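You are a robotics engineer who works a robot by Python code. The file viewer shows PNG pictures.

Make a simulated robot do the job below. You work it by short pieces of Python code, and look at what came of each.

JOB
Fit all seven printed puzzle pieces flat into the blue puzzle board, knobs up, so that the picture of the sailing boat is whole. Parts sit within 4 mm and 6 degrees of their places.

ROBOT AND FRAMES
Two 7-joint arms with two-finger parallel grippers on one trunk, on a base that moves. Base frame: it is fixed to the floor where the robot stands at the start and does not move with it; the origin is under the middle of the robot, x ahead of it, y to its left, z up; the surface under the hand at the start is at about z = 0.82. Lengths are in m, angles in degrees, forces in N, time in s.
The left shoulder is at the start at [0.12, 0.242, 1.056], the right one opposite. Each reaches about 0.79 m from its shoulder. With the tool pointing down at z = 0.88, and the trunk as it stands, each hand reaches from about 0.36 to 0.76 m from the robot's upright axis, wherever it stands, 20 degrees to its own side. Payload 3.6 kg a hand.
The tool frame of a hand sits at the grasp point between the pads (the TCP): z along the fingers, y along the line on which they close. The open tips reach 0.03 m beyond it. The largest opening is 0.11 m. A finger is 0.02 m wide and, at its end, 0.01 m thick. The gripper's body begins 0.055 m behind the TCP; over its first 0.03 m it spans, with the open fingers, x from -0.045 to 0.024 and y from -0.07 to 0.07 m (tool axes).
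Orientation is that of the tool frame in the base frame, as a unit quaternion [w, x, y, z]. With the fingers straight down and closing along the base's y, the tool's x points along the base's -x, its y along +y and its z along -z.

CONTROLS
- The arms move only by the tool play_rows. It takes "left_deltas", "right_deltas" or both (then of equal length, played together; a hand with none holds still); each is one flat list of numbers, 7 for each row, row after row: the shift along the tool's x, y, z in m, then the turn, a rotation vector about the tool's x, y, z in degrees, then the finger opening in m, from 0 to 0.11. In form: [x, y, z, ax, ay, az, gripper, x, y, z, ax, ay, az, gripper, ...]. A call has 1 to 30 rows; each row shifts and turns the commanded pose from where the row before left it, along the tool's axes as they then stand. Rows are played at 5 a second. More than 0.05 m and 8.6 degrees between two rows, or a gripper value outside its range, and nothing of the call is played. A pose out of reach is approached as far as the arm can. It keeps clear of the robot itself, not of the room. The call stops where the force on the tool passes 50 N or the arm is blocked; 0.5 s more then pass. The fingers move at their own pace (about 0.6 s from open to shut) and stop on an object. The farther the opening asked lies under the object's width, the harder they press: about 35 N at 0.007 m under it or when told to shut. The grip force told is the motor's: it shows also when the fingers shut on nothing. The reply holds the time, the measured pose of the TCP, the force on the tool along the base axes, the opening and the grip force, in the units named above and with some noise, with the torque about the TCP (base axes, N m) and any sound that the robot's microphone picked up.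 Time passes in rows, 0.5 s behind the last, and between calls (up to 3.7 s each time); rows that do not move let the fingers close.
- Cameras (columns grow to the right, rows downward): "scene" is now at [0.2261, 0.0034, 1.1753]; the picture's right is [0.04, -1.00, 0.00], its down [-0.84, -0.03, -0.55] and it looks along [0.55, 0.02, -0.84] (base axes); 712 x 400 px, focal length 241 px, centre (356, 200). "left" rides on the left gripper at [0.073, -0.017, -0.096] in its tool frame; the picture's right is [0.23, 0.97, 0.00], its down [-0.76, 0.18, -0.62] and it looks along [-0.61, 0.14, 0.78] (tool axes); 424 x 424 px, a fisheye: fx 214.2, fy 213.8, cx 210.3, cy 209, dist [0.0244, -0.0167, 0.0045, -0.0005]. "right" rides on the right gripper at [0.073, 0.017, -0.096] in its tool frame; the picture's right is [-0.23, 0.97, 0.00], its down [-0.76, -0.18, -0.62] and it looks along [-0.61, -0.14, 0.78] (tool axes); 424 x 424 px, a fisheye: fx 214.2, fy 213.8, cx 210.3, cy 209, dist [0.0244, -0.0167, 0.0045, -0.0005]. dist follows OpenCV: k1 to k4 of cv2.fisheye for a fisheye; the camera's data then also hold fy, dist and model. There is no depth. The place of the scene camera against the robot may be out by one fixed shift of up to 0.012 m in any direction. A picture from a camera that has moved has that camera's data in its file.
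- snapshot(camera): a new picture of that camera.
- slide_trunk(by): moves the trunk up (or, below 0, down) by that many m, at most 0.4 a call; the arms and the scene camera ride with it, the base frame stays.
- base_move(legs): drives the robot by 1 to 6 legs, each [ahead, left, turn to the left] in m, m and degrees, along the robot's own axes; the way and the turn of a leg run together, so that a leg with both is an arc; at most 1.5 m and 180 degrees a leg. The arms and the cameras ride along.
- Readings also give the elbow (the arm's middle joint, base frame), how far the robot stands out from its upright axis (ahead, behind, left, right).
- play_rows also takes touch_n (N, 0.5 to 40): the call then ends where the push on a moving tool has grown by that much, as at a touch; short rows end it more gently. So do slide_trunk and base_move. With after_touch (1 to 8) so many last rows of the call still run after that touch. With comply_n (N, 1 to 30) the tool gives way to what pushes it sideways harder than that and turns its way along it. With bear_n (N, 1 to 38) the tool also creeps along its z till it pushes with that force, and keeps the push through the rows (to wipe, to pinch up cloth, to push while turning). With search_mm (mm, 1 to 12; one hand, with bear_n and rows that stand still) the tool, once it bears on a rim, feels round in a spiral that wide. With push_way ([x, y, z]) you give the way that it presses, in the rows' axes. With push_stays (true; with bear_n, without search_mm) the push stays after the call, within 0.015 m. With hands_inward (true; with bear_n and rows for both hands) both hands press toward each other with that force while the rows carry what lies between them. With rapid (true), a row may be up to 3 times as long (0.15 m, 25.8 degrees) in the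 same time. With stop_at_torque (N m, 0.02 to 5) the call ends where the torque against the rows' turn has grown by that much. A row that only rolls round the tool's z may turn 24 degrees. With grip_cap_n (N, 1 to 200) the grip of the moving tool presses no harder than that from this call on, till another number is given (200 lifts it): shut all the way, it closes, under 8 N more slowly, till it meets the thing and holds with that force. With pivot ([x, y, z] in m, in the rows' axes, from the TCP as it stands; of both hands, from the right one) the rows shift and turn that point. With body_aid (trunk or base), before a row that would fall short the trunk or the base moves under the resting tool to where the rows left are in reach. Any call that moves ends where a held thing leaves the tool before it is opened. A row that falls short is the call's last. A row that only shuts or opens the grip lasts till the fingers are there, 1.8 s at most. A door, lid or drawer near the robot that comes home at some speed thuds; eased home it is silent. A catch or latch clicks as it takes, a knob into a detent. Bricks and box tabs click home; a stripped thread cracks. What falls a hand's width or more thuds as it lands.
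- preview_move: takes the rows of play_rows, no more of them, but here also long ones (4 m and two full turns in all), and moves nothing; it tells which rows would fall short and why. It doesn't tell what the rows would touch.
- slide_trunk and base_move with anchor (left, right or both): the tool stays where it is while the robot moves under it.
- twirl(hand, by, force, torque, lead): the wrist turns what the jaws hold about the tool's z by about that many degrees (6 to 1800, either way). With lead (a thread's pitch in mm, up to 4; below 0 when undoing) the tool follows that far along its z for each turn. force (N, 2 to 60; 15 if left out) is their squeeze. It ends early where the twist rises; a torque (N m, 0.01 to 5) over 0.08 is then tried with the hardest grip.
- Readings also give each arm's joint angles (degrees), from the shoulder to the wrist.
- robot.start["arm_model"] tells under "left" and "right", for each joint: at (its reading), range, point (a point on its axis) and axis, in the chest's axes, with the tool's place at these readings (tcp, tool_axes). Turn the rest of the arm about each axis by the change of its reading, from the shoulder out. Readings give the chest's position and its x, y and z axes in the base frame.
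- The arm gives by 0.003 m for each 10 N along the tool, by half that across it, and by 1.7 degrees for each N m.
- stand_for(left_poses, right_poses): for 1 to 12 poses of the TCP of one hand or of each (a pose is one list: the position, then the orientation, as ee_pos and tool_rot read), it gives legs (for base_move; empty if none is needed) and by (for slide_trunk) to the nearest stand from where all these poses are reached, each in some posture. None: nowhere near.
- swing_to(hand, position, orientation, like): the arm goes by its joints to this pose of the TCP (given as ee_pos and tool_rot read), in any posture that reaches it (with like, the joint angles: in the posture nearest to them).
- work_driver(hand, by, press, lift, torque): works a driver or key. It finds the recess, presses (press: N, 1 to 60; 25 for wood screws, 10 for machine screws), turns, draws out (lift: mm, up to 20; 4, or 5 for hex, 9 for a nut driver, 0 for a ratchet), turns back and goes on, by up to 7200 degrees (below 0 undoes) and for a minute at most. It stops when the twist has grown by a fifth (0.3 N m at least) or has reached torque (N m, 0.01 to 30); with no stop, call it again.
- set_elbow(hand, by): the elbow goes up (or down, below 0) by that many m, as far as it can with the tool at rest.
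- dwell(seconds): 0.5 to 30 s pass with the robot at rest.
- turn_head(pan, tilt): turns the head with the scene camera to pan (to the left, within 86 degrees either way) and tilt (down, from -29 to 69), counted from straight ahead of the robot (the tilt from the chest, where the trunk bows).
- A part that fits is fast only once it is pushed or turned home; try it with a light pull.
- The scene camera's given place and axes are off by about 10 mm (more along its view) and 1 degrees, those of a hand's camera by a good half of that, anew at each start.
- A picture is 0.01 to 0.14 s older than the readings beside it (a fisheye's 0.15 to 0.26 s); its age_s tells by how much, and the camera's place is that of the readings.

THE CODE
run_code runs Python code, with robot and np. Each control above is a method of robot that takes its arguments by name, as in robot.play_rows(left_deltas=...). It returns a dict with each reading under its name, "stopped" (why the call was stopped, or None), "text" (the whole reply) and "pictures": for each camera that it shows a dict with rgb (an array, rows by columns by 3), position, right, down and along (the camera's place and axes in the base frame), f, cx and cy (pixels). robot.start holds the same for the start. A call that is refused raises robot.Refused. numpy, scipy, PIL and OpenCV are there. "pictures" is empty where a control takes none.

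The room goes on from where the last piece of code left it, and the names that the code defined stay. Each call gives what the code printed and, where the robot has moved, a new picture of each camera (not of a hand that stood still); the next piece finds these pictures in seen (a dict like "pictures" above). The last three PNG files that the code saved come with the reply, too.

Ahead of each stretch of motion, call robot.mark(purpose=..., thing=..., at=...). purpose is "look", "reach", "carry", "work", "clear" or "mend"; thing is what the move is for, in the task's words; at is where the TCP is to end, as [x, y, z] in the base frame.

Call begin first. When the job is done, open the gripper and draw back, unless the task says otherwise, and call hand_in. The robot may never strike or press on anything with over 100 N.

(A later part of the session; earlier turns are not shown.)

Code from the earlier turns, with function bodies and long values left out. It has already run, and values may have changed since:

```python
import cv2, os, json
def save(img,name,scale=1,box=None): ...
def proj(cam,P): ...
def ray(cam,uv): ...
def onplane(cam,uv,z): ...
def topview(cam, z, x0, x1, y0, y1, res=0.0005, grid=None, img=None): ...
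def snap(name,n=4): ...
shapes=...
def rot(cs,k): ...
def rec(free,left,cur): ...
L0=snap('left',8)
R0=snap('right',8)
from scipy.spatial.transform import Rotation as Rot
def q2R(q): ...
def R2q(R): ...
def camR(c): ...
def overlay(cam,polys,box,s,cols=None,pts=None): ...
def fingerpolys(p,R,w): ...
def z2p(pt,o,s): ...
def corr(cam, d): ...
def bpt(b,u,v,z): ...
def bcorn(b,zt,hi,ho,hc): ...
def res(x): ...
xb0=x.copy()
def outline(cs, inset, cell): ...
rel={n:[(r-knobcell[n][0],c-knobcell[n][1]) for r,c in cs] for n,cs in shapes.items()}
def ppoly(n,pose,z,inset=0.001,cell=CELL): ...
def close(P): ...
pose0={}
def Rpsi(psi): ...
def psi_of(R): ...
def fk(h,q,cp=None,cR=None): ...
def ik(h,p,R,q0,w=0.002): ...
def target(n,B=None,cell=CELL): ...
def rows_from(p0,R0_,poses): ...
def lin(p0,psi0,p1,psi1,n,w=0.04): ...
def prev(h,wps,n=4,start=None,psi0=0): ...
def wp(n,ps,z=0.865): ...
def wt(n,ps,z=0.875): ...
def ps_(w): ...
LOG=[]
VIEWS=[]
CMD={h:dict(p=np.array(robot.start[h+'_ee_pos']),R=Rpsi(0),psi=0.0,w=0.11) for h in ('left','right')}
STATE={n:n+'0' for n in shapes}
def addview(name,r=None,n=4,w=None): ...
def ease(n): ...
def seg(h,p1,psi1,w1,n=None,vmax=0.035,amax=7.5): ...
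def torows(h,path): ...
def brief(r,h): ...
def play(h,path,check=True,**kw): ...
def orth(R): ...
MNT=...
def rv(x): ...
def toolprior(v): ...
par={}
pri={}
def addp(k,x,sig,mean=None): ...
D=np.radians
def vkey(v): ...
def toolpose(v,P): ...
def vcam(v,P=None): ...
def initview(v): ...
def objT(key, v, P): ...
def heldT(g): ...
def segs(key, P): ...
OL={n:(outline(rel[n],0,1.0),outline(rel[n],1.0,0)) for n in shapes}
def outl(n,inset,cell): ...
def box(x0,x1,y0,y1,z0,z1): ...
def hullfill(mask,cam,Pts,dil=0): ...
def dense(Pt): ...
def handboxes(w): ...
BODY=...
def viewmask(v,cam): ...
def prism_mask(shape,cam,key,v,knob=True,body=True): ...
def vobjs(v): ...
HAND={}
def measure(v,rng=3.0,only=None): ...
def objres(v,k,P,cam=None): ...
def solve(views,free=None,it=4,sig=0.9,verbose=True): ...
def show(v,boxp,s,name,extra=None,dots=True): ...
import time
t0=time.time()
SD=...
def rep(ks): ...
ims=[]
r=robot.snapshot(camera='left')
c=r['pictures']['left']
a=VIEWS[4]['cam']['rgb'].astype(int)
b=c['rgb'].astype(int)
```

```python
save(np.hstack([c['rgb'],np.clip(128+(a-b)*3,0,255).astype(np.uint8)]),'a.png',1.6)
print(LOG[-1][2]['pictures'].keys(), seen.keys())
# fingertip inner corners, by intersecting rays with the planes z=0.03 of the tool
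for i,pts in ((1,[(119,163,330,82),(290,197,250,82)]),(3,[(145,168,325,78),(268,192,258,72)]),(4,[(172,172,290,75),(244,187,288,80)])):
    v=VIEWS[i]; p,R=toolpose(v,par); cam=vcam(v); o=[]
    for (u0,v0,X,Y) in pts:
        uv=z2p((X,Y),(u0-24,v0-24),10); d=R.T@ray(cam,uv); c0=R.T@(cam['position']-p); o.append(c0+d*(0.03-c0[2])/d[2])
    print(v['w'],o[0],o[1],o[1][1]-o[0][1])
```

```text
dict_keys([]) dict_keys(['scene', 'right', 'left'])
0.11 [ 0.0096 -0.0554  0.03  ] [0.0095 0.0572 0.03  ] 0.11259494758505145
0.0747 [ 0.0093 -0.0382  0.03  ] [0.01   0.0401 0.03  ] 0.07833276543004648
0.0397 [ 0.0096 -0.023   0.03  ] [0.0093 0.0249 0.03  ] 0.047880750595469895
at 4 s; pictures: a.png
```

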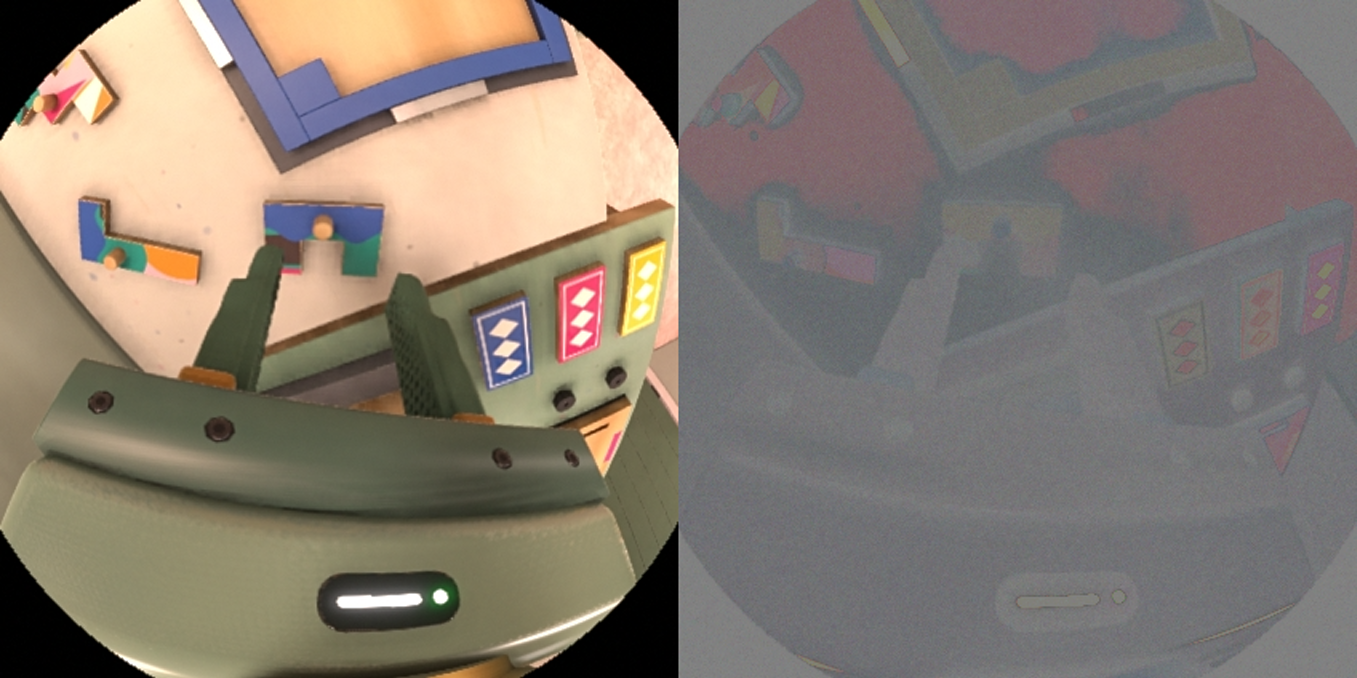

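```python
# fingertip constraints for the solver
EXTRA=[]
def tipfun(h,uvs):
    def f(P):
        t,M=MNT[h]; d=P['m_'+h]; c=dict(L0 if h=='left' else R0); c['position']=t+M@d[:3]; c['right'],c['down'],c['along']=(M@rv(d[3:])).T
        r=[]
        for a,b in uvs:
            o=[]
            for uv in (a,b):
                dd=ray(c,uv); o.append(c['position']+dd*(0.03-c['position'][2])/dd[2])
            r+=[(o[0][1]+o[1][1])/2/0.0006,((o[0][0]+o[1][0])/2-0.0098)/0.002]
        return np.array(r)
    return f
tl=[[z2p((X,Y),(u0-24,v0-24),10) for (u0,v0,X,Y) in pts] for pts in ([(119,163,330,82),(290,197,250,82)],[(145,168,325,78),(268,192,258,72)],[(172,172,290,75),(244,187,288,80)])]
EXTRA.append((['m_left'],tipfun('left',tl)))
def solve(views,free=None,it=4,sig=0.9,verbose=True):
    def deps(v,k):
        d=['m_'+v['mount'],vkey(v),k]+(['Bg'] if k[0]=='B' else ['Pg'])
        if k[0]!='B' and k[1]=='1': d.append('Bg')
        if k[0]!='B' and k[1] not in '01' and 'hv' in v: d.append(vkey(v['hv']))
        return d
    ks=[]
    for v in views:
        for k in v.get('meas',{}):
            for d in deps(v,k):
                if d not in ks and (free is None or d in free): ks.append(d)
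    off=np.cumsum([0]+[len(par[k]) for k in ks]); ix={k:np.arange(off[i],off[i+1]) for i,k in enumerate(ks)}
    for _ in range(it):
        Hh=np.zeros((off[-1],off[-1]));g=np.zeros(off[-1])
        for k in ks:
            mu,s=pri[k]; Hh[ix[k],ix[k]]+=1/s**2; g[ix[k]]+=(par[k]-mu)/s**2
        def acc(dk,fun,wf):
            r0=fun(par,None); J=[];I=[]
            for d in dk:
                for i in range(len(par[d])):
                    P=dict(par); P[d]=par[d].copy(); P[d][i]+=1e-6
                    J.append((fun(P,d)-r0)/1e-6); I.append(ix[d][i])
            J=np.array(J).T; w=wf(r0)
            Hh[np.ix_(I,I)]+=J.T@(J*w[:,None]); g[I]+=J.T@(w*r0)
        for v in views:
            cam=vcam(v)
            for k in v.get('meas',{}):
                dk=[d for d in deps(v,k) if d in ix]
                if dk: acc(dk,lambda P,d:objres(v,k,P,None if (d and d[0] in 'mv') else cam),lambda r0:(v['meas'][k][:,6]/sig)**2/(1+(r0/0.5)**2))
        for dd,f in EXTRA:
            dk=[d for d in dd if d in ix]
            if dk: acc(dk,lambda P,d:f(P),lambda r0:np.ones(len(r0)))
        dx=-np.linalg.solve(Hh,g)
        for k in ks: par[k]=par[k]+dx[ix[k]]
    C=np.linalg.inv(Hh); SD={k:np.sqrt(np.diag(C))[ix[k]] for k in ks}
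    if verbose:
        for v in views[-(len(views) if verbose is True else verbose):]: print(v['id'],v['mount'],{k:(len(m),round(float(np.median(np.abs(objres(v,k,par)))),2)) for k,m in v.get('meas',{}).items()},np.round(par[vkey(v)]*([1000]*3+[57.3]*3),2))
    return SD
SD=solve(VIEWS,verbose=False); rep(['m_left','U0','Pg','B','Bg'])
def anchor(h,v,gt=0.5):
    p,R=toolpose(v,par); c=CMD[h]; a=c['psi']+(psi_of(R)-c['psi']+180)%360-180
    dR=Rot.from_matrix(R@Rpsi(a).T).as_rotvec()
    print('anchor',np.round((p-c['p'])*1000,2),round(a-c['psi'],2),np.round(np.degrees(dR),2))
    CMD[h]=dict(p=p,R=rv(dR*gt)@Rpsi(a),psi=a,w=c['w'])
def wsteps(path,w0,w1,i0=0,k=3):
    # the opening changes in k even steps from row i0, none of them under 4 mm
    k=int(max(1,min(k,abs(w1-w0)//0.004)))
    return [(p,a,w0 if i<i0 else w0+(w1-w0)*min(1,(i-i0+1)/k)) for i,(p,a,_) in enumerate(path)]
def seg(h,p1,psi1,w1=None,n=None,vmax=0.035,amax=7.5,still=1):
    c=CMD[h]; d=np.linalg.norm(np.array(p1)-c['p'])
    if n is None: n=int(max(2,np.ceil(max(d/vmax,abs(psi1-c['psi'])/amax)*1.5)))
    path=[(c['p']+(np.array(p1)-c['p'])*t,c['psi']+(psi1-c['psi'])*t,0) for t in ease(n)]
    path+=[path[-1]]*still
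    return wsteps(path,c['w'],c['w'] if w1 is None else w1,0,min(3,n))
anchor('left',VIEWS[4])
g=par['U0']; r=play('left',seg('left',[g[0],g[1],0.873],60,0.03,n=5)); v=addview('left',r)
for rng in (3,2,1.5):
    measure(v,rng); SD=solve(VIEWS,it=2,verbose=(rng==1.5))
rep(['m_left','U0','Pg','B','Bg'])
p,R=toolpose(v,par); print(R.T@(np.r_[par['U0'][:2],par['Pg'][0]]-p))
show(v,(90,60,330,240),6,'a.png',extra=fingerpolys(p,R,v['w']))
```

```text
m_left [-0.00078, 0.00182, 0.00384, -0.00691, 0.01076, 0.00187] sd [0.00058, 0.00108, 0.0021, 0.00214, 0.00292, 0.00362]
U0 [0.52829, 0.31129, -0.33783] sd [0.00077, 0.00099, 0.00649]
Pg [0.82836, 0.0084, 0.02614, 0.00138, 0.00086, 0.00565, 0.01527] sd [0.00213, 0.00069, 0.00014, 0.00011, 0.00052, 0.00029, 0.00057]
B [0.45467, 0.15358, 0.14636] sd [0.00104, 0.00095, 0.00418]
Bg [0.8363, 0.07861, 0.09377, 0.05269, 0.00707] sd [0.00207, 0.00026, 0.00031, 0.00021, 0.00049]
anchor [-0.21 -0.28 -1.51] 0.12 [-0.06  0.33 -0.  ]
left stopped: None | pos [0.5279, 0.3111, 0.8729] psi 60.16 tilt [ 0.06 -0.1 ] F [-0.3, 0.0, -0.5] T [-0.01, -0.01, 0.0] w 0.0297 grip 0.0 q [104.8, 59.5, -86.6, 105.0, -127.0, 112.3, -111.0] t 5.8
0 scene {'B': (532, 0.13), 'U0': (88, 0.23), 'L0': (79, 0.24), 'W0': (63, 0.16), 'T0': (61, 0.16), 'Y0': (83, 0.29), 'P0': (67, 0.21), 't0': (74, 0.28)} [-0.    0.03 -0.01  0.03  0.02 -0.02]
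1 left {'B': (345, 0.28), 'U0': (50, 0.11), 'L0': (39, 0.17), 'W0': (32, 0.42), 'T0': (19, 0.16), 'Y0': (24, 0.11), 'P0': (20, 0.13)} [-0.26 -0.16  0.23 -0.07  0.01 -0.02]
2 right {'B': (358, 0.12), 'U0': (55, 0.1), 'L0': (40, 0.27), 'T0': (25, 0.3), 'Y0': (70, 0.27), 'P0': (52, 0.16)} [-0.    0.    0.05  0.01 -0.01 -0.01]
3 left {'B': (540, 0.17), 'U0': (85, 0.21), 'L0': (23, 0.18), 'W0': (51, 0.41), 'T0': (73, 0.38), 'Y0': (26, 0.19)} [ 0.32  0.35 -0.18  0.01 -0.01  0.07]
4 left {'B': (357, 0.2), 'U0': (141, 0.27), 'L0': (185, 0.35), 'W0': (106, 0.41)} [-0.21  0.16 -0.99  0.08  0.12 -0.12]
5 left {'B': (273, 0.09), 'U0': (176, 0.18), 'L0': (232, 0.33), 'W0': (37, 0.28)} [ 0.18 -0.35  0.9  -0.02 -0.03  0.1 ]
m_left [-0.00094, 0.00191, 0.00241, -0.0073, 0.01157, 0.00059] sd [0.00055, 0.00107, 0.00204, 0.00197, 0.00274, 0.00346]
U0 [0.52834, 0.3113, -0.33619] sd [0.00063, 0.00093, 0.00508]
Pg [0.82765, 0.00796, 0.02628, 0.00139, 0.00026, 0.00573, 0.01518] sd [0.00205, 0.00052, 0.00012, 9e-05, 0.00032, 0.0002, 0.00034]
B [0.45461, 0.15286, 0.14736] sd [0.00099, 0.00089, 0.00405]
Bg [0.83555, 0.07906, 0.09427, 0.05306, 0.00709] sd [0.00201, 0.0002, 0.00024, 0.00016, 0.00049]
[-0.0002 -0.0003  0.0465]
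at 6 s; pictures: scene, left, a.png
```

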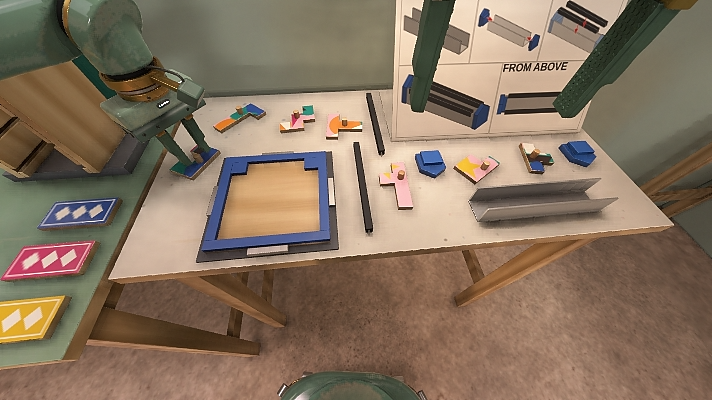

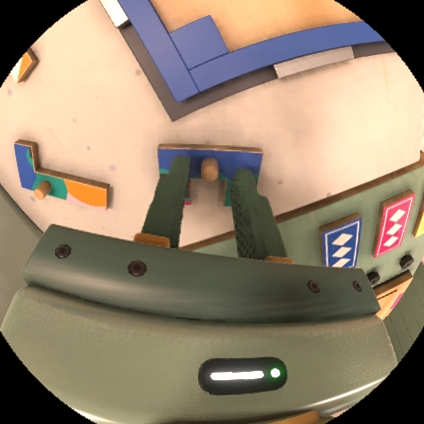

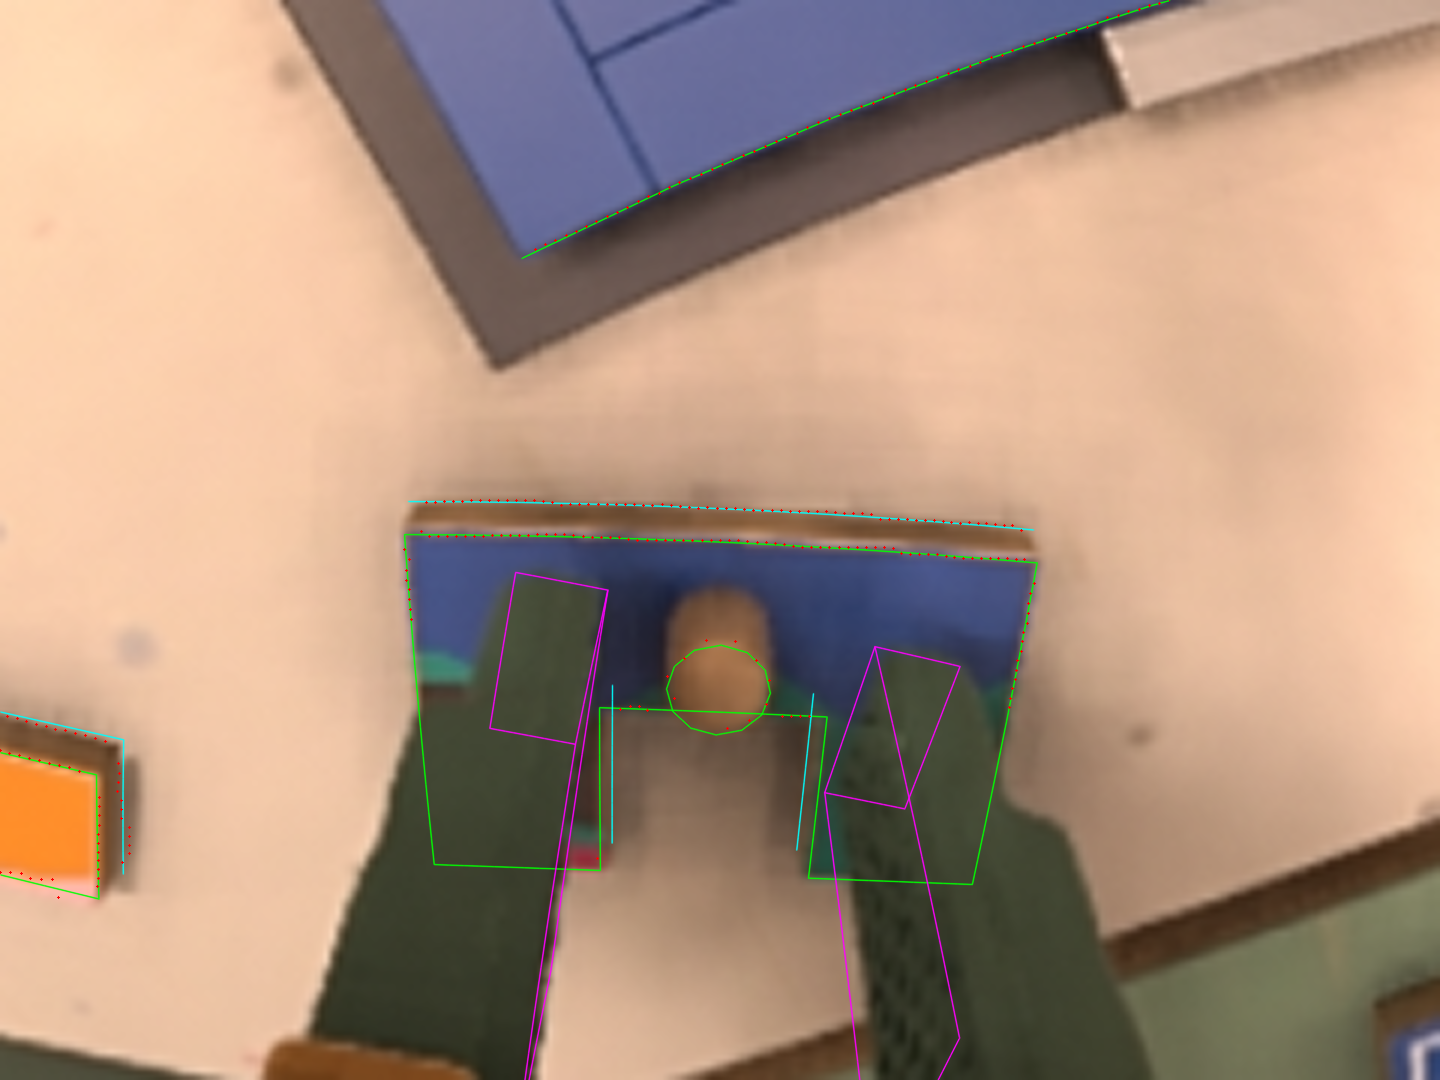

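```python
def measure(v,rng=3.0,only=None):
    initview(v); cam=vcam(v); im=v['cam']['rgb'].astype(np.float32); H,W=im.shape[:2]
    m0=viewmask(v,cam); keys=vobjs(v); K3=np.ones((3,3),np.uint8);K5=np.ones((5,5),np.uint8)
    km=np.zeros((H,W),np.uint8); hm=np.zeros((H,W),np.uint8); im1=np.zeros((H,W),np.uint8)
    for k in keys:
        if k[0]=='B': continue
        t,R=objT(k,v,par); dd=t-cam['position']
        if dd@cam['along']<0.2*np.linalg.norm(dd): continue
        km|=prism_mask((H,W),cam,k,v,True,False)
        if k[1] not in '01': hm|=prism_mask((H,W),cam,k,v)
        if k[1]=='1': im1|=prism_mask((H,W),cam,k,v,False,True)
    km=cv2.dilate(km,K5); hm=cv2.dilate(hm,np.ones((7,7),np.uint8)); im1d=cv2.dilate(im1,K5)
    ts=np.arange(-rng-2.5,rng+2.51,0.25); M=v.setdefault('meas',{})
    for k in keys:
        if only and k not in only: continue
        t,R=objT(k,v,par); recs=[]; M.pop(k,None)
        if np.linalg.norm(t-cam['position'])>0.75: continue
        for si,(a,b,nn,kind) in enumerate(segs(k,par)):
            A,Bq,Nw=R@a+t,R@b+t,R@nn
            f0=np.linspace(0,1,41); Q=A+(Bq-A)*f0[:,None]; dd=Q-cam['position']; vis=(dd@cam['along'])>0.3*np.linalg.norm(dd,axis=1)
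            if vis.sum()<3: continue
            f0=f0[vis]; sl=np.r_[0,np.cumsum(np.linalg.norm(np.diff(proj(cam,Q[vis]),axis=0),axis=1))]; Lp=sl[-1]
            if kind=='knob':
                if Lp<2.2: continue
                fr=np.array([0.5])
            else:
                if Lp<6: continue
                fr=np.interp(np.arange(2.2,Lp-2.2,1.5),sl,f0)
            Q=A+(Bq-A)*fr[:,None]; uv=proj(cam,Q); tg=proj(cam,Q+(Bq-A)*1e-3)-uv; tg/=np.linalg.norm(tg,axis=1,keepdims=True)
            n2=np.stack([tg[:,1],-tg[:,0]],1); n2*=np.sign(((proj(cam,Q+Nw*1e-4)-uv)*n2).sum(1))[:,None]
            th=par['Bg'][4] if k[0]=='B' else par['Pg'][1]
            side=((proj(cam,Q-R[:,2]*th*(1 if kind!='bot' else -1))-uv)*n2).sum(1)*(1 if kind!='bot' else -1)
            ok=(uv[:,0]>4)&(uv[:,0]<W-5)&(uv[:,1]>4)&(uv[:,1]<H-5)
            ii=np.clip(np.round(uv).astype(int),0,[W-1,H-1]); at=lambda m:m[ii[:,1],ii[:,0]]>0
            ok&=~at(m0)
            if kind!='knob': ok&=~at(km)
            if k[0]=='B' or k[1] in '01': ok&=~at(hm)
            if kind=='bot':
                ok&=side>2.5
                if k[0]=='B' : ok&=~at(im1d)
                elif k[1]=='1': ok&=False
            if kind=='itop': ok&=~at(im1d)|(side>0)
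            if not ok.any(): continue
            fr,uv,n2,tg,side=fr[ok],uv[ok],n2[ok],tg[ok],side[ok]
            S=uv[:,None,:]+ts[None,:,None]*n2[:,None,:]
            pr=0
            for o in (-0.7,0,0.7):
                S2=(S+o*tg[:,None,:]).astype(np.float32); pr=pr+cv2.remap(im,S2[...,0],S2[...,1],cv2.INTER_CUBIC,borderMode=cv2.BORDER_REPLICATE)/3
            if kind=='bot': pr=pr[:,::-1]
            dg=np.linalg.norm(pr[:,2:]-pr[:,:-2],axis=2)*2; tc=ts[1:-1]
            for j in range(len(fr)):
                g=dg[j]; pk=np.where((g[1:-1]>g[:-2])&(g[1:-1]>=g[2:]))[0]+1; pk=pk[(np.abs(tc[pk])<=rng)&(g[pk]>14)]
                if not len(pk): continue
                sc=g[pk]*np.exp(-tc[pk]**2/(2*(rng*0.7)**2)); pk=pk[sc>0.4*sc.max()]; i=pk[0]
                d=tc[i]+0.25*0.5*(g[i-1]-g[i+1])/(g[i-1]-2*g[i]+g[i+1]-1e-9)
                if kind=='bot': d=-d
                wgt=min(1,g[i]/40)*(0.6 if (kind!='bot' and kind!='knob' and 0<side[j]<2) else 1)*(0.6 if kind=='bot' else 1)
                recs.append((si,fr[j],*(uv[j]+d*n2[j]),*n2[j],wgt))
        if len(recs)>=6: M[k]=np.array(recs)
def overlay(cam,polys,box,s,cols=None,pts=None):
    im=cv2.resize(cam['rgb'][box[1]:box[3],box[0]:box[2]],None,fx=s,fy=s,interpolation=cv2.INTER_CUBIC).copy()
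    f=lambda uv:((uv-np.array(box[:2])+0.5)*s-0.5)
    for i,P in enumerate(polys):
        P=np.asarray(P); Q=np.concatenate([np.linspace(P[j],P[j+1],20) for j in range(len(P)-1)])
        dd=Q-cam['position']; Q=Q[dd@cam['along']>0.3*np.linalg.norm(dd,axis=1)]
        if len(Q)<2: continue
        cv2.polylines(im,[np.round(f(proj(cam,Q))*16).astype(np.int32)],False,(cols[i] if cols else (0,255,0)),1,cv2.LINE_AA,4)
    if pts is not None:
        for p in f(np.asarray(pts)): cv2.circle(im,(int(round(p[0])),int(round(p[1]))),1,(255,0,0),-1)
    return im
def show(v,boxp,s,name,extra=None,dots=True):
    cam=vcam(v); polys=[];cols=[]
    for k in vobjs(v):
        t,R=objT(k,v,par)
        for a,b,nn,kind in segs(k,par):
            if kind=='bot' and ((R@nn)@(cam['position']-(R@a+t))<0 or (k[0]!='B' and k[1]=='1')): continue
            polys.append([R@a+t,R@b+t]); cols.append((0,255,0) if kind!='bot' else (0,255,255))
    for e in (extra or []): polys.append(e); cols.append((255,0,255))
    pts=np.vstack([m[:,2:4] for m in v['meas'].values()]) if dots and v.get('meas') else None
    save(overlay(cam,polys,boxp,s,cols,pts),name)
for v in VIEWS: measure(v,1.5)
SD=solve(VIEWS,it=3); rep(['m_left','U0','Pg','B','Bg'])
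v=VIEWS[5]; p,R=toolpose(v,par); d=np.r_[par['U0'][:2],par['Pg'][0]+0.0315]-p; print(d)
r=play('left',seg('left',CMD['left']['p']+d,60,n=3,still=0),touch_n=3); print(r['text'][:200])
```

```text
0 scene {'B': (532, 0.12), 'U0': (89, 0.2), 'L0': (80, 0.23), 'W0': (64, 0.17), 'T0': (61, 0.14), 'Y0': (76, 0.32), 'P0': (69, 0.2), 't0': (76, 0.28)} [-0.    0.03 -0.01  0.03  0.02 -0.01]
1 left {'B': (346, 0.27), 'U0': (50, 0.14), 'L0': (40, 0.19), 'W0': (32, 0.42), 'T0': (18, 0.16), 'Y0': (25, 0.13), 'P0': (22, 0.15)} [-0.27 -0.19  0.19 -0.08  0.02 -0.01]
2 right {'B': (348, 0.11), 'U0': (54, 0.1), 'L0': (25, 0.27), 'T0': (17, 0.29), 'Y0': (70, 0.24), 'P0': (51, 0.16)} [-0.01  0.    0.05  0.01 -0.01 -0.01]
3 left {'B': (542, 0.18), 'U0': (85, 0.19), 'L0': (21, 0.19), 'W0': (59, 0.42), 'T0': (74, 0.36), 'Y0': (28, 0.18)} [ 0.26  0.31 -0.19  0.01 -0.01  0.08]
4 left {'B': (385, 0.21), 'U0': (142, 0.28), 'L0': (188, 0.35), 'W0': (96, 0.37)} [-0.23  0.14 -0.96  0.11  0.11 -0.12]
5 left {'B': (378, 0.14), 'U0': (181, 0.19), 'L0': (234, 0.31), 'W0': (41, 0.24)} [ 0.26 -0.27  0.93 -0.02 -0.02  0.09]
m_left [-0.00106, 0.00196, 0.00219, -0.00768, 0.01185, 0.00128] sd [0.00055, 0.00107, 0.00204, 0.00195, 0.00274, 0.00344]
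U0 [0.52842, 0.31137, -0.336] sd [0.00063, 0.00093, 0.00506]
Pg [0.82779, 0.00797, 0.02625, 0.00136, 0.00026, 0.00574, 0.01524] sd [0.00205, 0.00053, 0.00012, 9e-05, 0.00033, 0.0002, 0.00033]
B [0.4545, 0.1529, 0.14715] sd [0.00098, 0.00089, 0.00404]
Bg [0.83572, 0.07904, 0.09422, 0.05311, 0.00708] sd [0.002, 0.0002, 0.00024, 0.00015, 0.00048]
[ 0.0004 -0.     -0.0149]
left stopped: None | pos [0.5281, 0.3114, 0.8588] psi 60.10 tilt [ 0.06 -0.1 ] F [0.1, -0.2, 0.3] T [0.01, 0.01, 0.0] w 0.0297 grip 0.0 q [102.9, 59.4, -86.8, 104.8, -127.4, 110.3, -110.2] t 6.8
time_s: 6.8
left_ee_pos: [0.5281, 0.3114, 0.8588]
left_tool_rot: [0.0, -0.501, 0.866, -0.001]
left_ft_force: [0.1, -0.2, 0.3]
left_wrist_torque: [0.01, 0.01, 0.0]
left_width: 0.0297
left_grip_force: 0
at 7 s; pictures: scene, left
```

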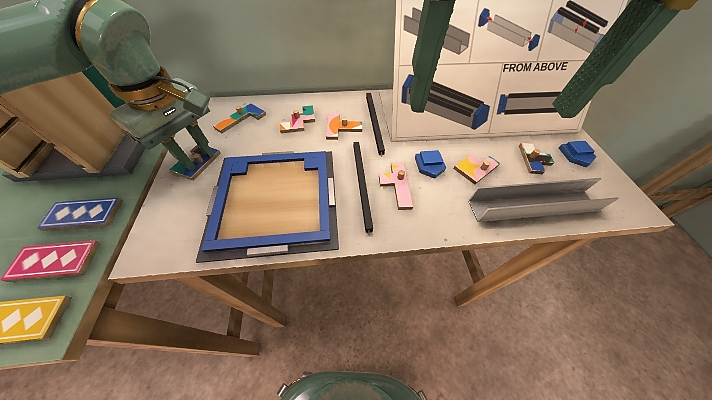

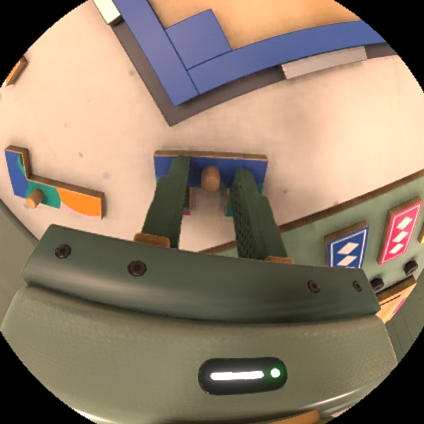

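```python
def grip(h,w):
    c=CMD[h]; R=c['R']
    r=robot.play_rows(**{h+'_deltas':[0,0,0,0,0,0,float(w)]}); c['w']=w; LOG.append((h,dict(c),r)); brief(r,h); return r
def held_init(h,n,v):
    initview(v); p,R=toolpose(v,par); b=par[n+'0']; t=R.T@(np.r_[b[:2],par['Pg'][0]]-p)
    k=n+'h'; HAND[k]=h; yaw=(b[2]-D(psi_of(R))+np.pi)%(2*np.pi)-np.pi
    addp(k,[t[0],0,t[2],yaw,0,0],[.002,.0004,.001,D(5),D(.5),D(.7)]); STATE[n]=k; v['state']=dict(STATE)
def fit(v,free,rngs=(3,2,1.5),views=None):
    global SD
    for rng in rngs:
        measure(v,rng); SD=solve(views or [v],free=free,it=2,verbose=(1 if rng==rngs[-1] else False))
r=grip('left',0.0); v=addview('left',r); held_init('left','U',v); print(par['Uh'])
fit(v,[vkey(v),'Uh']); rep(['Uh'])
p,R=toolpose(v,par); show(v,(120,110,300,230),8,'a.png',extra=fingerpolys(p,R,v['w']))
save(v['cam']['rgb'],'b.png',10,(140,130,285,230))
```

```text
left stopped: None | pos [0.5277, 0.3113, 0.8586] psi 60.10 tilt [ 0.06 -0.1 ] F [1.0, -0.4, 1.0] T [-0.02, 0.03, -0.05] w 0.0106 grip 35.2 q [102.9, 59.4, -86.8, 104.8, -127.4, 110.3, -110.2] t 7.4
[-0.0008  0.      0.0312 -1.3851  0.      0.    ]
6 left {'B': (385, 0.26), 'Uh': (161, 0.14), 'L0': (241, 0.39), 'W0': (15, 1.54)} [ 0.92  0.78 -0.08 -0.04  0.37  0.14]
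Uh [0.00076, -0.00012, 0.02971, -1.38238, 0.00046, 0.0021] sd [0.0002, 0.00015, 0.0004, 0.00512, 0.00843, 0.01055]
at 7 s; pictures: scene, left, a.png, b.png
```

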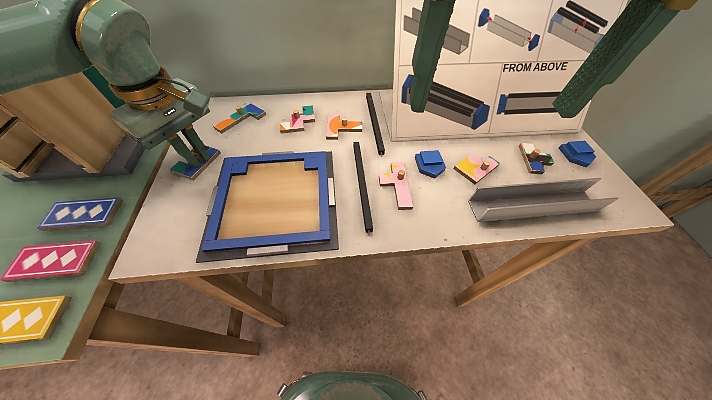

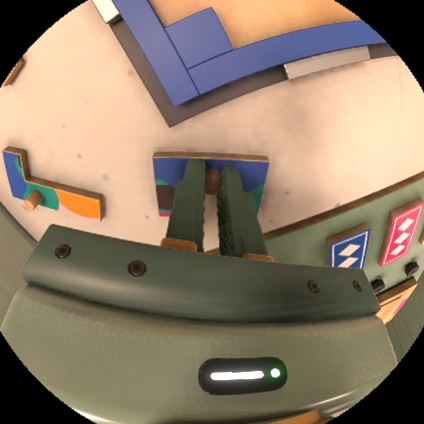

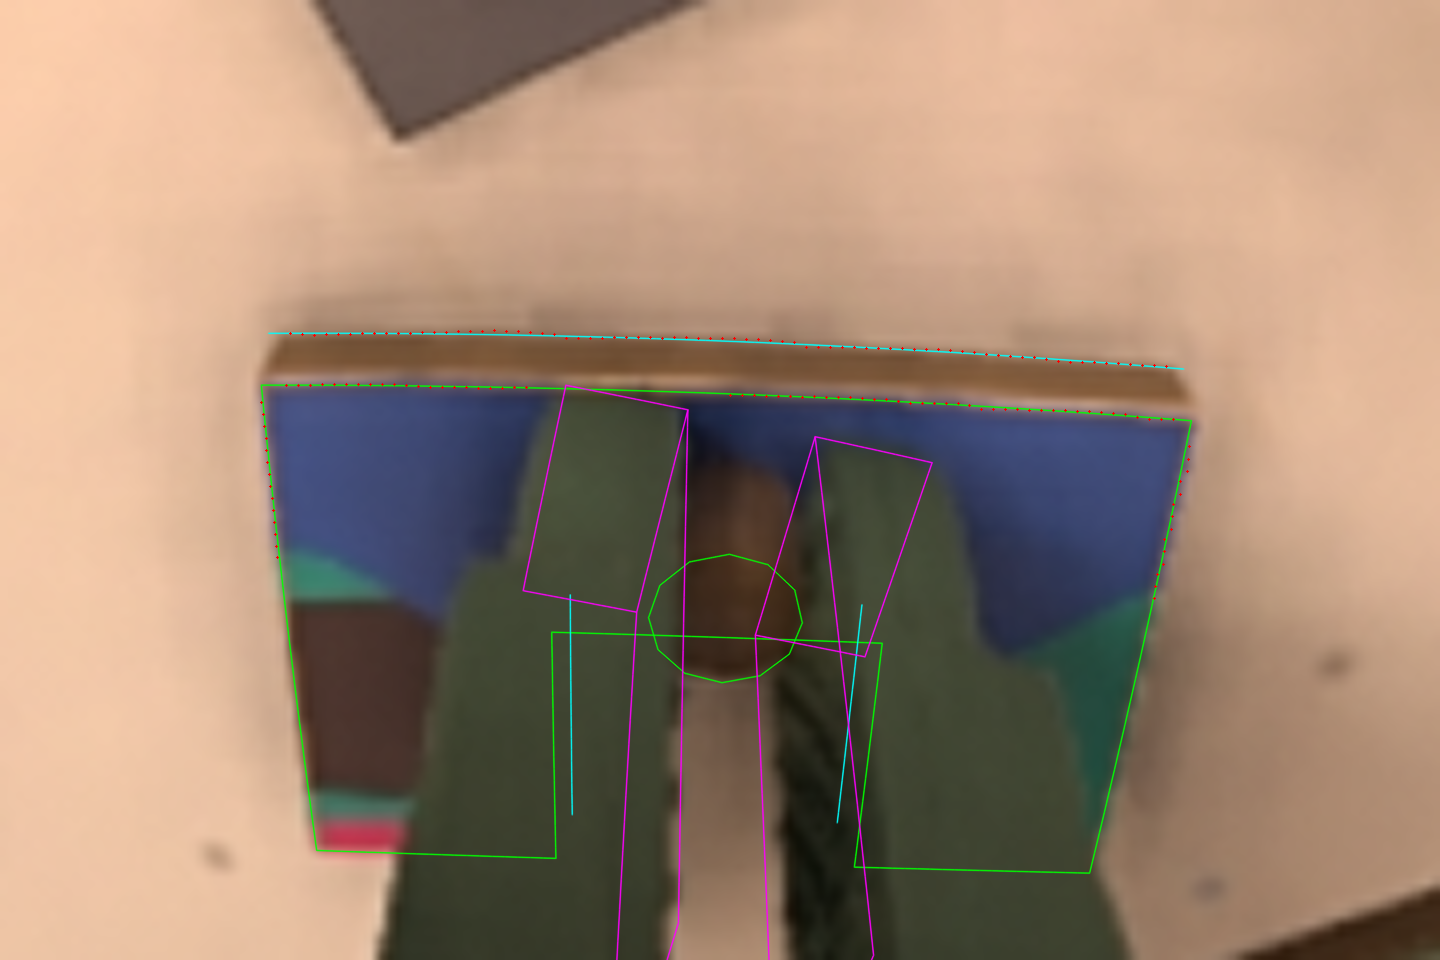

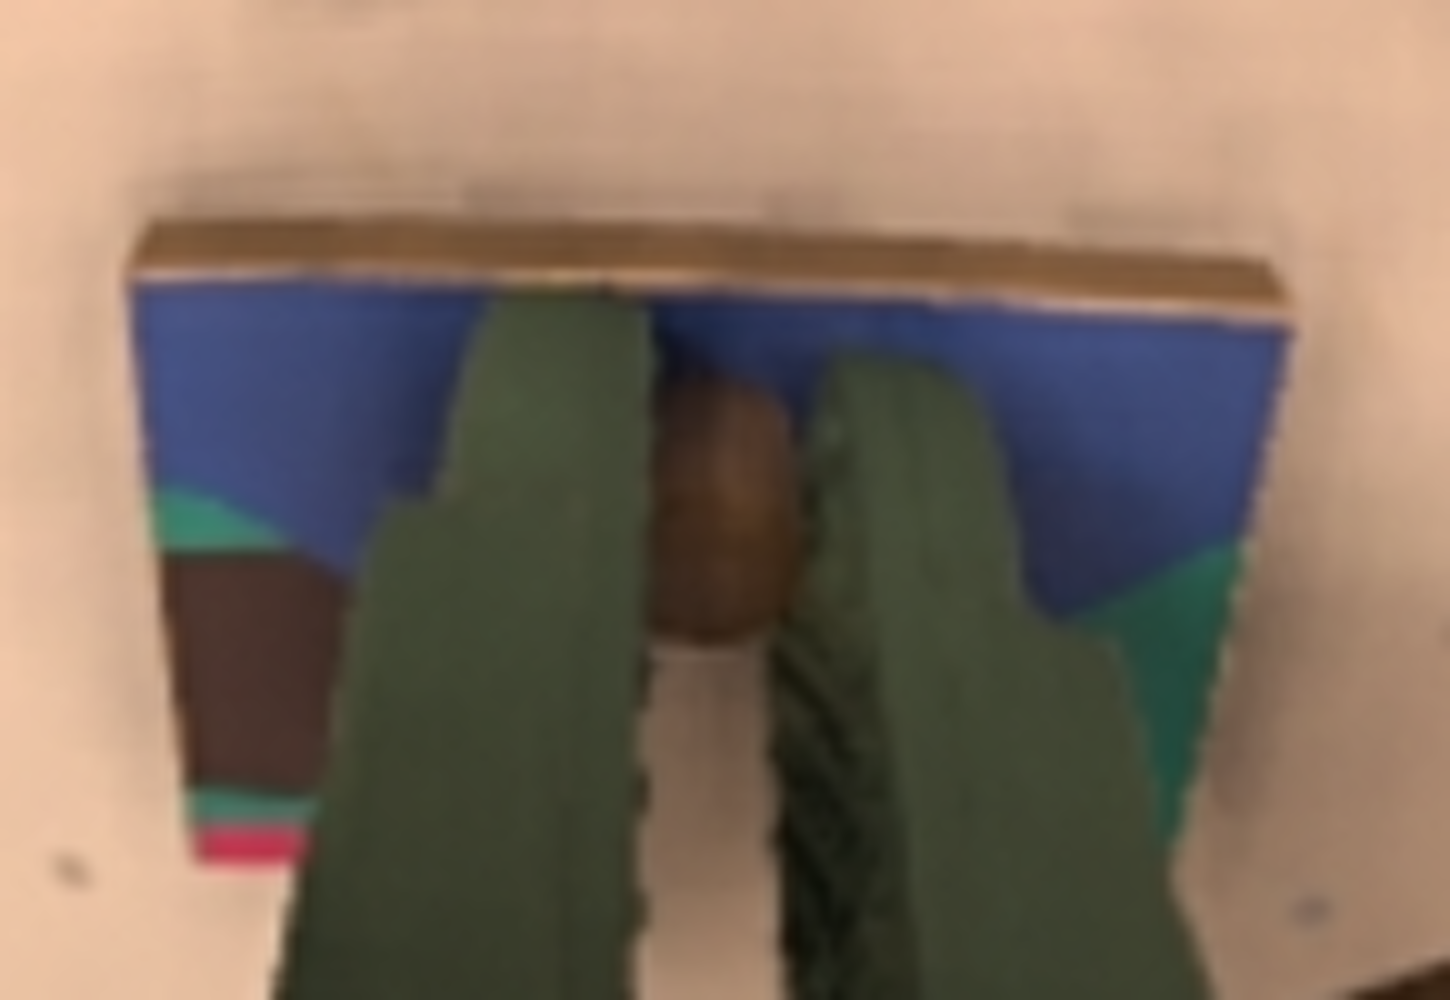

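```python
for h in ('left','right','scene'):
    k='m_'+h; mu,s=pri[k]; par[k]=np.r_[par[k],np.zeros(5)]; pri[k]=(np.r_[mu,np.zeros(5)],np.r_[s,.005,.002,1.0,1.0,.01])
def intr(c,d):
    c['f']=c['f']*(1+d[6]); c['cx']=c['cx']+d[8]; c['cy']=c['cy']+d[9]
    if 'fy' in c: c['fy']=c['fy']*(1+d[6]+d[7]); c['dist']=c['dist']+np.array([d[10],0,0,0])
    return c
def vcam(v,P=None):
    P=P or par; h=v['mount']; d=P['m_'+h]
    if h=='scene': return intr(corr(v['cam'],d[:6]+P[vkey(v)]),d)
    p,R=toolpose(v,P); t,M=MNT[h]; c=dict(v['cam'])
    c['position']=p+R@(t+M@d[:3]); c['right'],c['down'],c['along']=(R@M@rv(d[3:6])).T
    return intr(c,d)
def tipfun(h,uvs):
    def f(P):
        t,M=MNT[h]; d=P['m_'+h]; c=intr(dict(L0 if h=='left' else R0),d); c['position']=t+M@d[:3]; c['right'],c['down'],c['along']=(M@rv(d[3:6])).T
        r=[]
        for a,b in uvs:
            o=[]
            for uv in (a,b):
                dd=ray(c,uv); o.append(c['position']+dd*(0.03-c['position'][2])/dd[2])
            r+=[(o[0][1]+o[1][1])/2/0.0006,((o[0][0]+o[1][0])/2-0.0098)/0.002]
        return np.array(r)
    return f
EXTRA[:]=[(['m_left'],tipfun('left',tl))]
_segs0=segs
def segs(key,P):
    out=_segs0(key,P)
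    if key[0]!='B':
        g=P['Pg']; V=outl(key[0],g[4],g[2])
        for i in range(len(V)): out.append((np.r_[V[i],0],np.r_[V[(i+1)%len(V)],0],out[i][2],'body'))
    return out
def measure(v,rng=3.0,only=None):
    initview(v); cam=vcam(v); im=v['cam']['rgb'].astype(np.float32); H,W=im.shape[:2]
    m0=viewmask(v,cam); keys=vobjs(v); K3=np.ones((3,3),np.uint8);K5=np.ones((5,5),np.uint8)
    km=np.zeros((H,W),np.uint8); hm=np.zeros((H,W),np.uint8); im1=np.zeros((H,W),np.uint8)
    for k in keys:
        if k[0]=='B': continue
        t,R=objT(k,v,par); dd=t-cam['position']
        if dd@cam['along']<0.2*np.linalg.norm(dd): continue
        km|=prism_mask((H,W),cam,k,v,True,False)
        if k[1] not in '01': hm|=prism_mask((H,W),cam,k,v)
        if k[1]=='1': im1|=prism_mask((H,W),cam,k,v,False,True)
    km=cv2.dilate(km,K5); hm=cv2.dilate(hm,np.ones((7,7),np.uint8)); im1d=cv2.dilate(im1,K5)
    ts=np.arange(-rng-2.5,rng+2.51,0.25); M=v.setdefault('meas',{})
    for k in keys:
        if only and k not in only: continue
        t,R=objT(k,v,par); recs=[]; M.pop(k,None)
        if np.linalg.norm(t-cam['position'])>0.75: continue
        SG=segs(k,par); nb=sum(s[3]=='body' for s in SG)
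        for si,(a,b,nn,kind) in enumerate(SG):
            if kind=='body': continue
            A,Bq,Nw=R@a+t,R@b+t,R@nn
            f0=np.linspace(0,1,41); Q=A+(Bq-A)*f0[:,None]; dd=Q-cam['position']; vis=(dd@cam['along'])>0.3*np.linalg.norm(dd,axis=1)
            if vis.sum()<3: continue
            f0=f0[vis]; sl=np.r_[0,np.cumsum(np.linalg.norm(np.diff(proj(cam,Q[vis]),axis=0),axis=1))]; Lp=sl[-1]
            if kind=='knob':
                if Lp<2.2 or k[1] not in '01': continue
                fr=np.array([0.5])
            else:
                if Lp<6: continue
                fr=np.interp(np.arange(2.2,Lp-2.2,1.5),sl,f0)
            Q=A+(Bq-A)*fr[:,None]; uv=proj(cam,Q); tg=proj(cam,Q+(Bq-A)*1e-3)-uv; tg/=np.linalg.norm(tg,axis=1,keepdims=True)
            n2=np.stack([tg[:,1],-tg[:,0]],1); n2*=np.sign(((proj(cam,Q+Nw*1e-4)-uv)*n2).sum(1))[:,None]
            th=par['Bg'][4] if k[0]=='B' else par['Pg'][1]
            side=((proj(cam,Q-R[:,2]*th*(1 if kind!='bot' else -1))-uv)*n2).sum(1)*(1 if kind!='bot' else -1)
            ok=(uv[:,0]>4)&(uv[:,0]<W-5)&(uv[:,1]>4)&(uv[:,1]<H-5)
            ii=np.clip(np.round(uv).astype(int),0,[W-1,H-1]); at=lambda m:m[ii[:,1],ii[:,0]]>0
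            ok&=~at(m0)
            if kind!='knob': ok&=~at(km)
            if k[0]=='B' or k[1] in '01': ok&=~at(hm)
            if kind=='bot':
                ok&=side>2.5
                if k[0]=='B' : ok&=~at(im1d)
                elif k[1]=='1': ok&=False
            if not ok.any(): continue
            fr,uv,n2,tg,side=fr[ok],uv[ok],n2[ok],tg[ok],side[ok]
            S=uv[:,None,:]+ts[None,:,None]*n2[:,None,:]
            pr=0
            for o in (-0.7,0,0.7):
                S2=(S+o*tg[:,None,:]).astype(np.float32); pr=pr+cv2.remap(im,S2[...,0],S2[...,1],cv2.INTER_CUBIC,borderMode=cv2.BORDER_REPLICATE)/3
            if kind=='bot': pr=pr[:,::-1]
            dv=(pr[:,2:]-pr[:,:-2])*2; dg=np.linalg.norm(dv,axis=2); tc=ts[1:-1]
            for j in range(len(fr)):
                g=dg[j]; pk=np.where((g[1:-1]>g[:-2])&(g[1:-1]>=g[2:]))[0]+1; pk=pk[(np.abs(tc[pk]-(0.3 if kind=='top' and k[0]!='B' else 0))<=rng)&(g[pk]>14)]
                if not len(pk): continue
                sc=g[pk]*np.exp(-tc[pk]**2/(2*(rng*0.8)**2)); pk=pk[sc>0.4*sc.max()]; i=pk[0]
                d=tc[i]+0.25*0.5*(g[i-1]-g[i+1])/(g[i-1]-2*g[i]+g[i+1]-1e-9)
                if kind=='bot': d=-d
                wgt=min(1,g[i]/40)*(0.6 if (kind!='bot' and kind!='knob' and 0<side[j]<2) else 1)*(0.6 if kind=='bot' else 1)
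                s2=si
                if kind=='top' and k[0]!='B' and dv[j,i].max()<0.15*g[i]: s2=len(SG)-nb+si
                recs.append((s2,fr[j],*(uv[j]+d*n2[j]),*n2[j],wgt))
        if len(recs)>=6: M[k]=np.array(recs)
def show(v,boxp,s,name,extra=None,dots=True):
    cam=vcam(v); polys=[];cols=[]
    for k in vobjs(v):
        t,R=objT(k,v,par)
        for a,b,nn,kind in segs(k,par):
            if kind=='body': continue
            if kind=='bot' and ((R@nn)@(cam['position']-(R@a+t))<0 or (k[0]!='B' and k[1]=='1')): continue
            polys.append([R@a+t,R@b+t]); cols.append((0,255,0) if kind!='bot' else (0,255,255))
    for e in (extra or []): polys.append(e); cols.append((255,0,255))
    pts=np.vstack([m[:,2:4] for m in v['meas'].values()]) if dots and v.get('meas') else None
    save(overlay(cam,polys,boxp,s,cols,pts),name)
# the held piece still lies on the table in the picture taken at the grip
def ontable(v,k):
    def f(P):
        t,R=objT(k,v,P); return np.r_[(t[2]-P['Pg'][0])/0.0002,R[:2,2]/D(0.15)]
    return ([k,vkey(v),'Pg'],f)
EXTRA.append(ontable(VIEWS[6],'Uh')); pri['Uh'][1][2]=0.003
for rng in (2,1.5,1.5):
    for v in VIEWS: measure(v,rng)
    SD=solve(VIEWS,it=2,verbose=False)
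SD=solve(VIEWS,it=1); rep(['m_left','m_right','m_scene','U0','Uh','Pg','B','Bg'])
show(VIEWS[6],(0,0,300,230),5,'a.png')
```

```text
0 scene {'B': (534, 0.13), 'U0': (87, 0.09), 'L0': (81, 0.16), 'W0': (61, 0.17), 'T0': (61, 0.23), 'Y0': (81, 0.26), 'P0': (66, 0.18), 't0': (74, 0.15)} [-0.    0.03 -0.01  0.02  0.02 -0.02]
1 left {'B': (346, 0.27), 'U0': (50, 0.16), 'L0': (39, 0.19), 'W0': (32, 0.29), 'T0': (20, 0.17), 'Y0': (24, 0.1), 'P0': (19, 0.15)} [-0.29 -0.14  0.35 -0.06 -0.05 -0.02]
2 right {'B': (351, 0.12), 'U0': (56, 0.09), 'L0': (36, 0.29), 'T0': (29, 0.28), 'Y0': (70, 0.31), 'P0': (50, 0.14)} [-0.    0.01  0.03  0.01 -0.01 -0.01]
3 left {'B': (544, 0.17), 'U0': (85, 0.15), 'L0': (19, 0.23), 'W0': (55, 0.27), 'T0': (74, 0.24), 'Y0': (26, 0.14)} [ 0.36  0.29 -0.37  0.07 -0.03  0.09]
4 left {'B': (387, 0.22), 'U0': (141, 0.22), 'L0': (186, 0.17), 'W0': (101, 0.21)} [-0.5   0.07 -1.02  0.1   0.05 -0.17]
5 left {'B': (376, 0.19), 'U0': (179, 0.18), 'L0': (231, 0.13), 'W0': (37, 0.2)} [-0.14 -0.61  1.2  -0.03 -0.14  0.05]
6 left {'B': (385, 0.21), 'Uh': (160, 0.19), 'L0': (230, 0.16), 'W0': (15, 1.35)} [ 0.6   0.39 -0.18 -0.11  0.17  0.07]
m_left [-0.00107, 0.00221, 0.00392, -0.00712, 0.00863, -0.00041, -0.0007, -0.00024, -0.81613, 0.47389, -0.00228] sd [0.00052, 0.00096, 0.00165, 0.00305, 0.00371, 0.00352, 0.00343, 0.00129, 0.69386, 0.66794, 0.00166]
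m_right [0.00043, 0.0011, -0.00189, -0.00246, 0.00061, 0.00246, -0.00074, -0.00028, 0.04486, -0.21168, -0.00039] sd [0.00199, 0.00232, 0.00238, 0.00512, 0.00495, 0.00402, 0.00425, 0.00178, 0.88631, 0.86751, 0.00346]
m_scene [-0.0005, 0.00722, -0.00189, 0.01569, 0.01082, -0.01081, -0.00145, 0.0, 0.15277, 0.12264, 0.0] sd [0.00189, 0.0017, 0.00269, 0.00399, 0.00382, 0.00401, 0.00444, 0.002, 0.81343, 0.86817, 0.01]
U0 [0.52812, 0.31117, -0.3345] sd [0.00056, 0.00079, 0.00509]
Uh [0.00019, 0.0, 0.03076, -1.38093, -0.00029, -0.00294] sd [0.00085, 0.0003, 0.0016, 0.00546, 0.00292, 0.00308]
Pg [0.82795, 0.0088, 0.02619, 0.00156, 0.00059, 0.00563, 0.01485] sd [0.00163, 0.00021, 0.00013, 8e-05, 0.00012, 0.00019, 0.00028]
B [0.45448, 0.15308, 0.14927] sd [0.00093, 0.00082, 0.00395]
Bg [0.83519, 0.07918, 0.09419, 0.05317, 0.00715] sd [0.00162, 0.00027, 0.00033, 0.0002, 0.00048]
at 7 s; pictures: a.png
```

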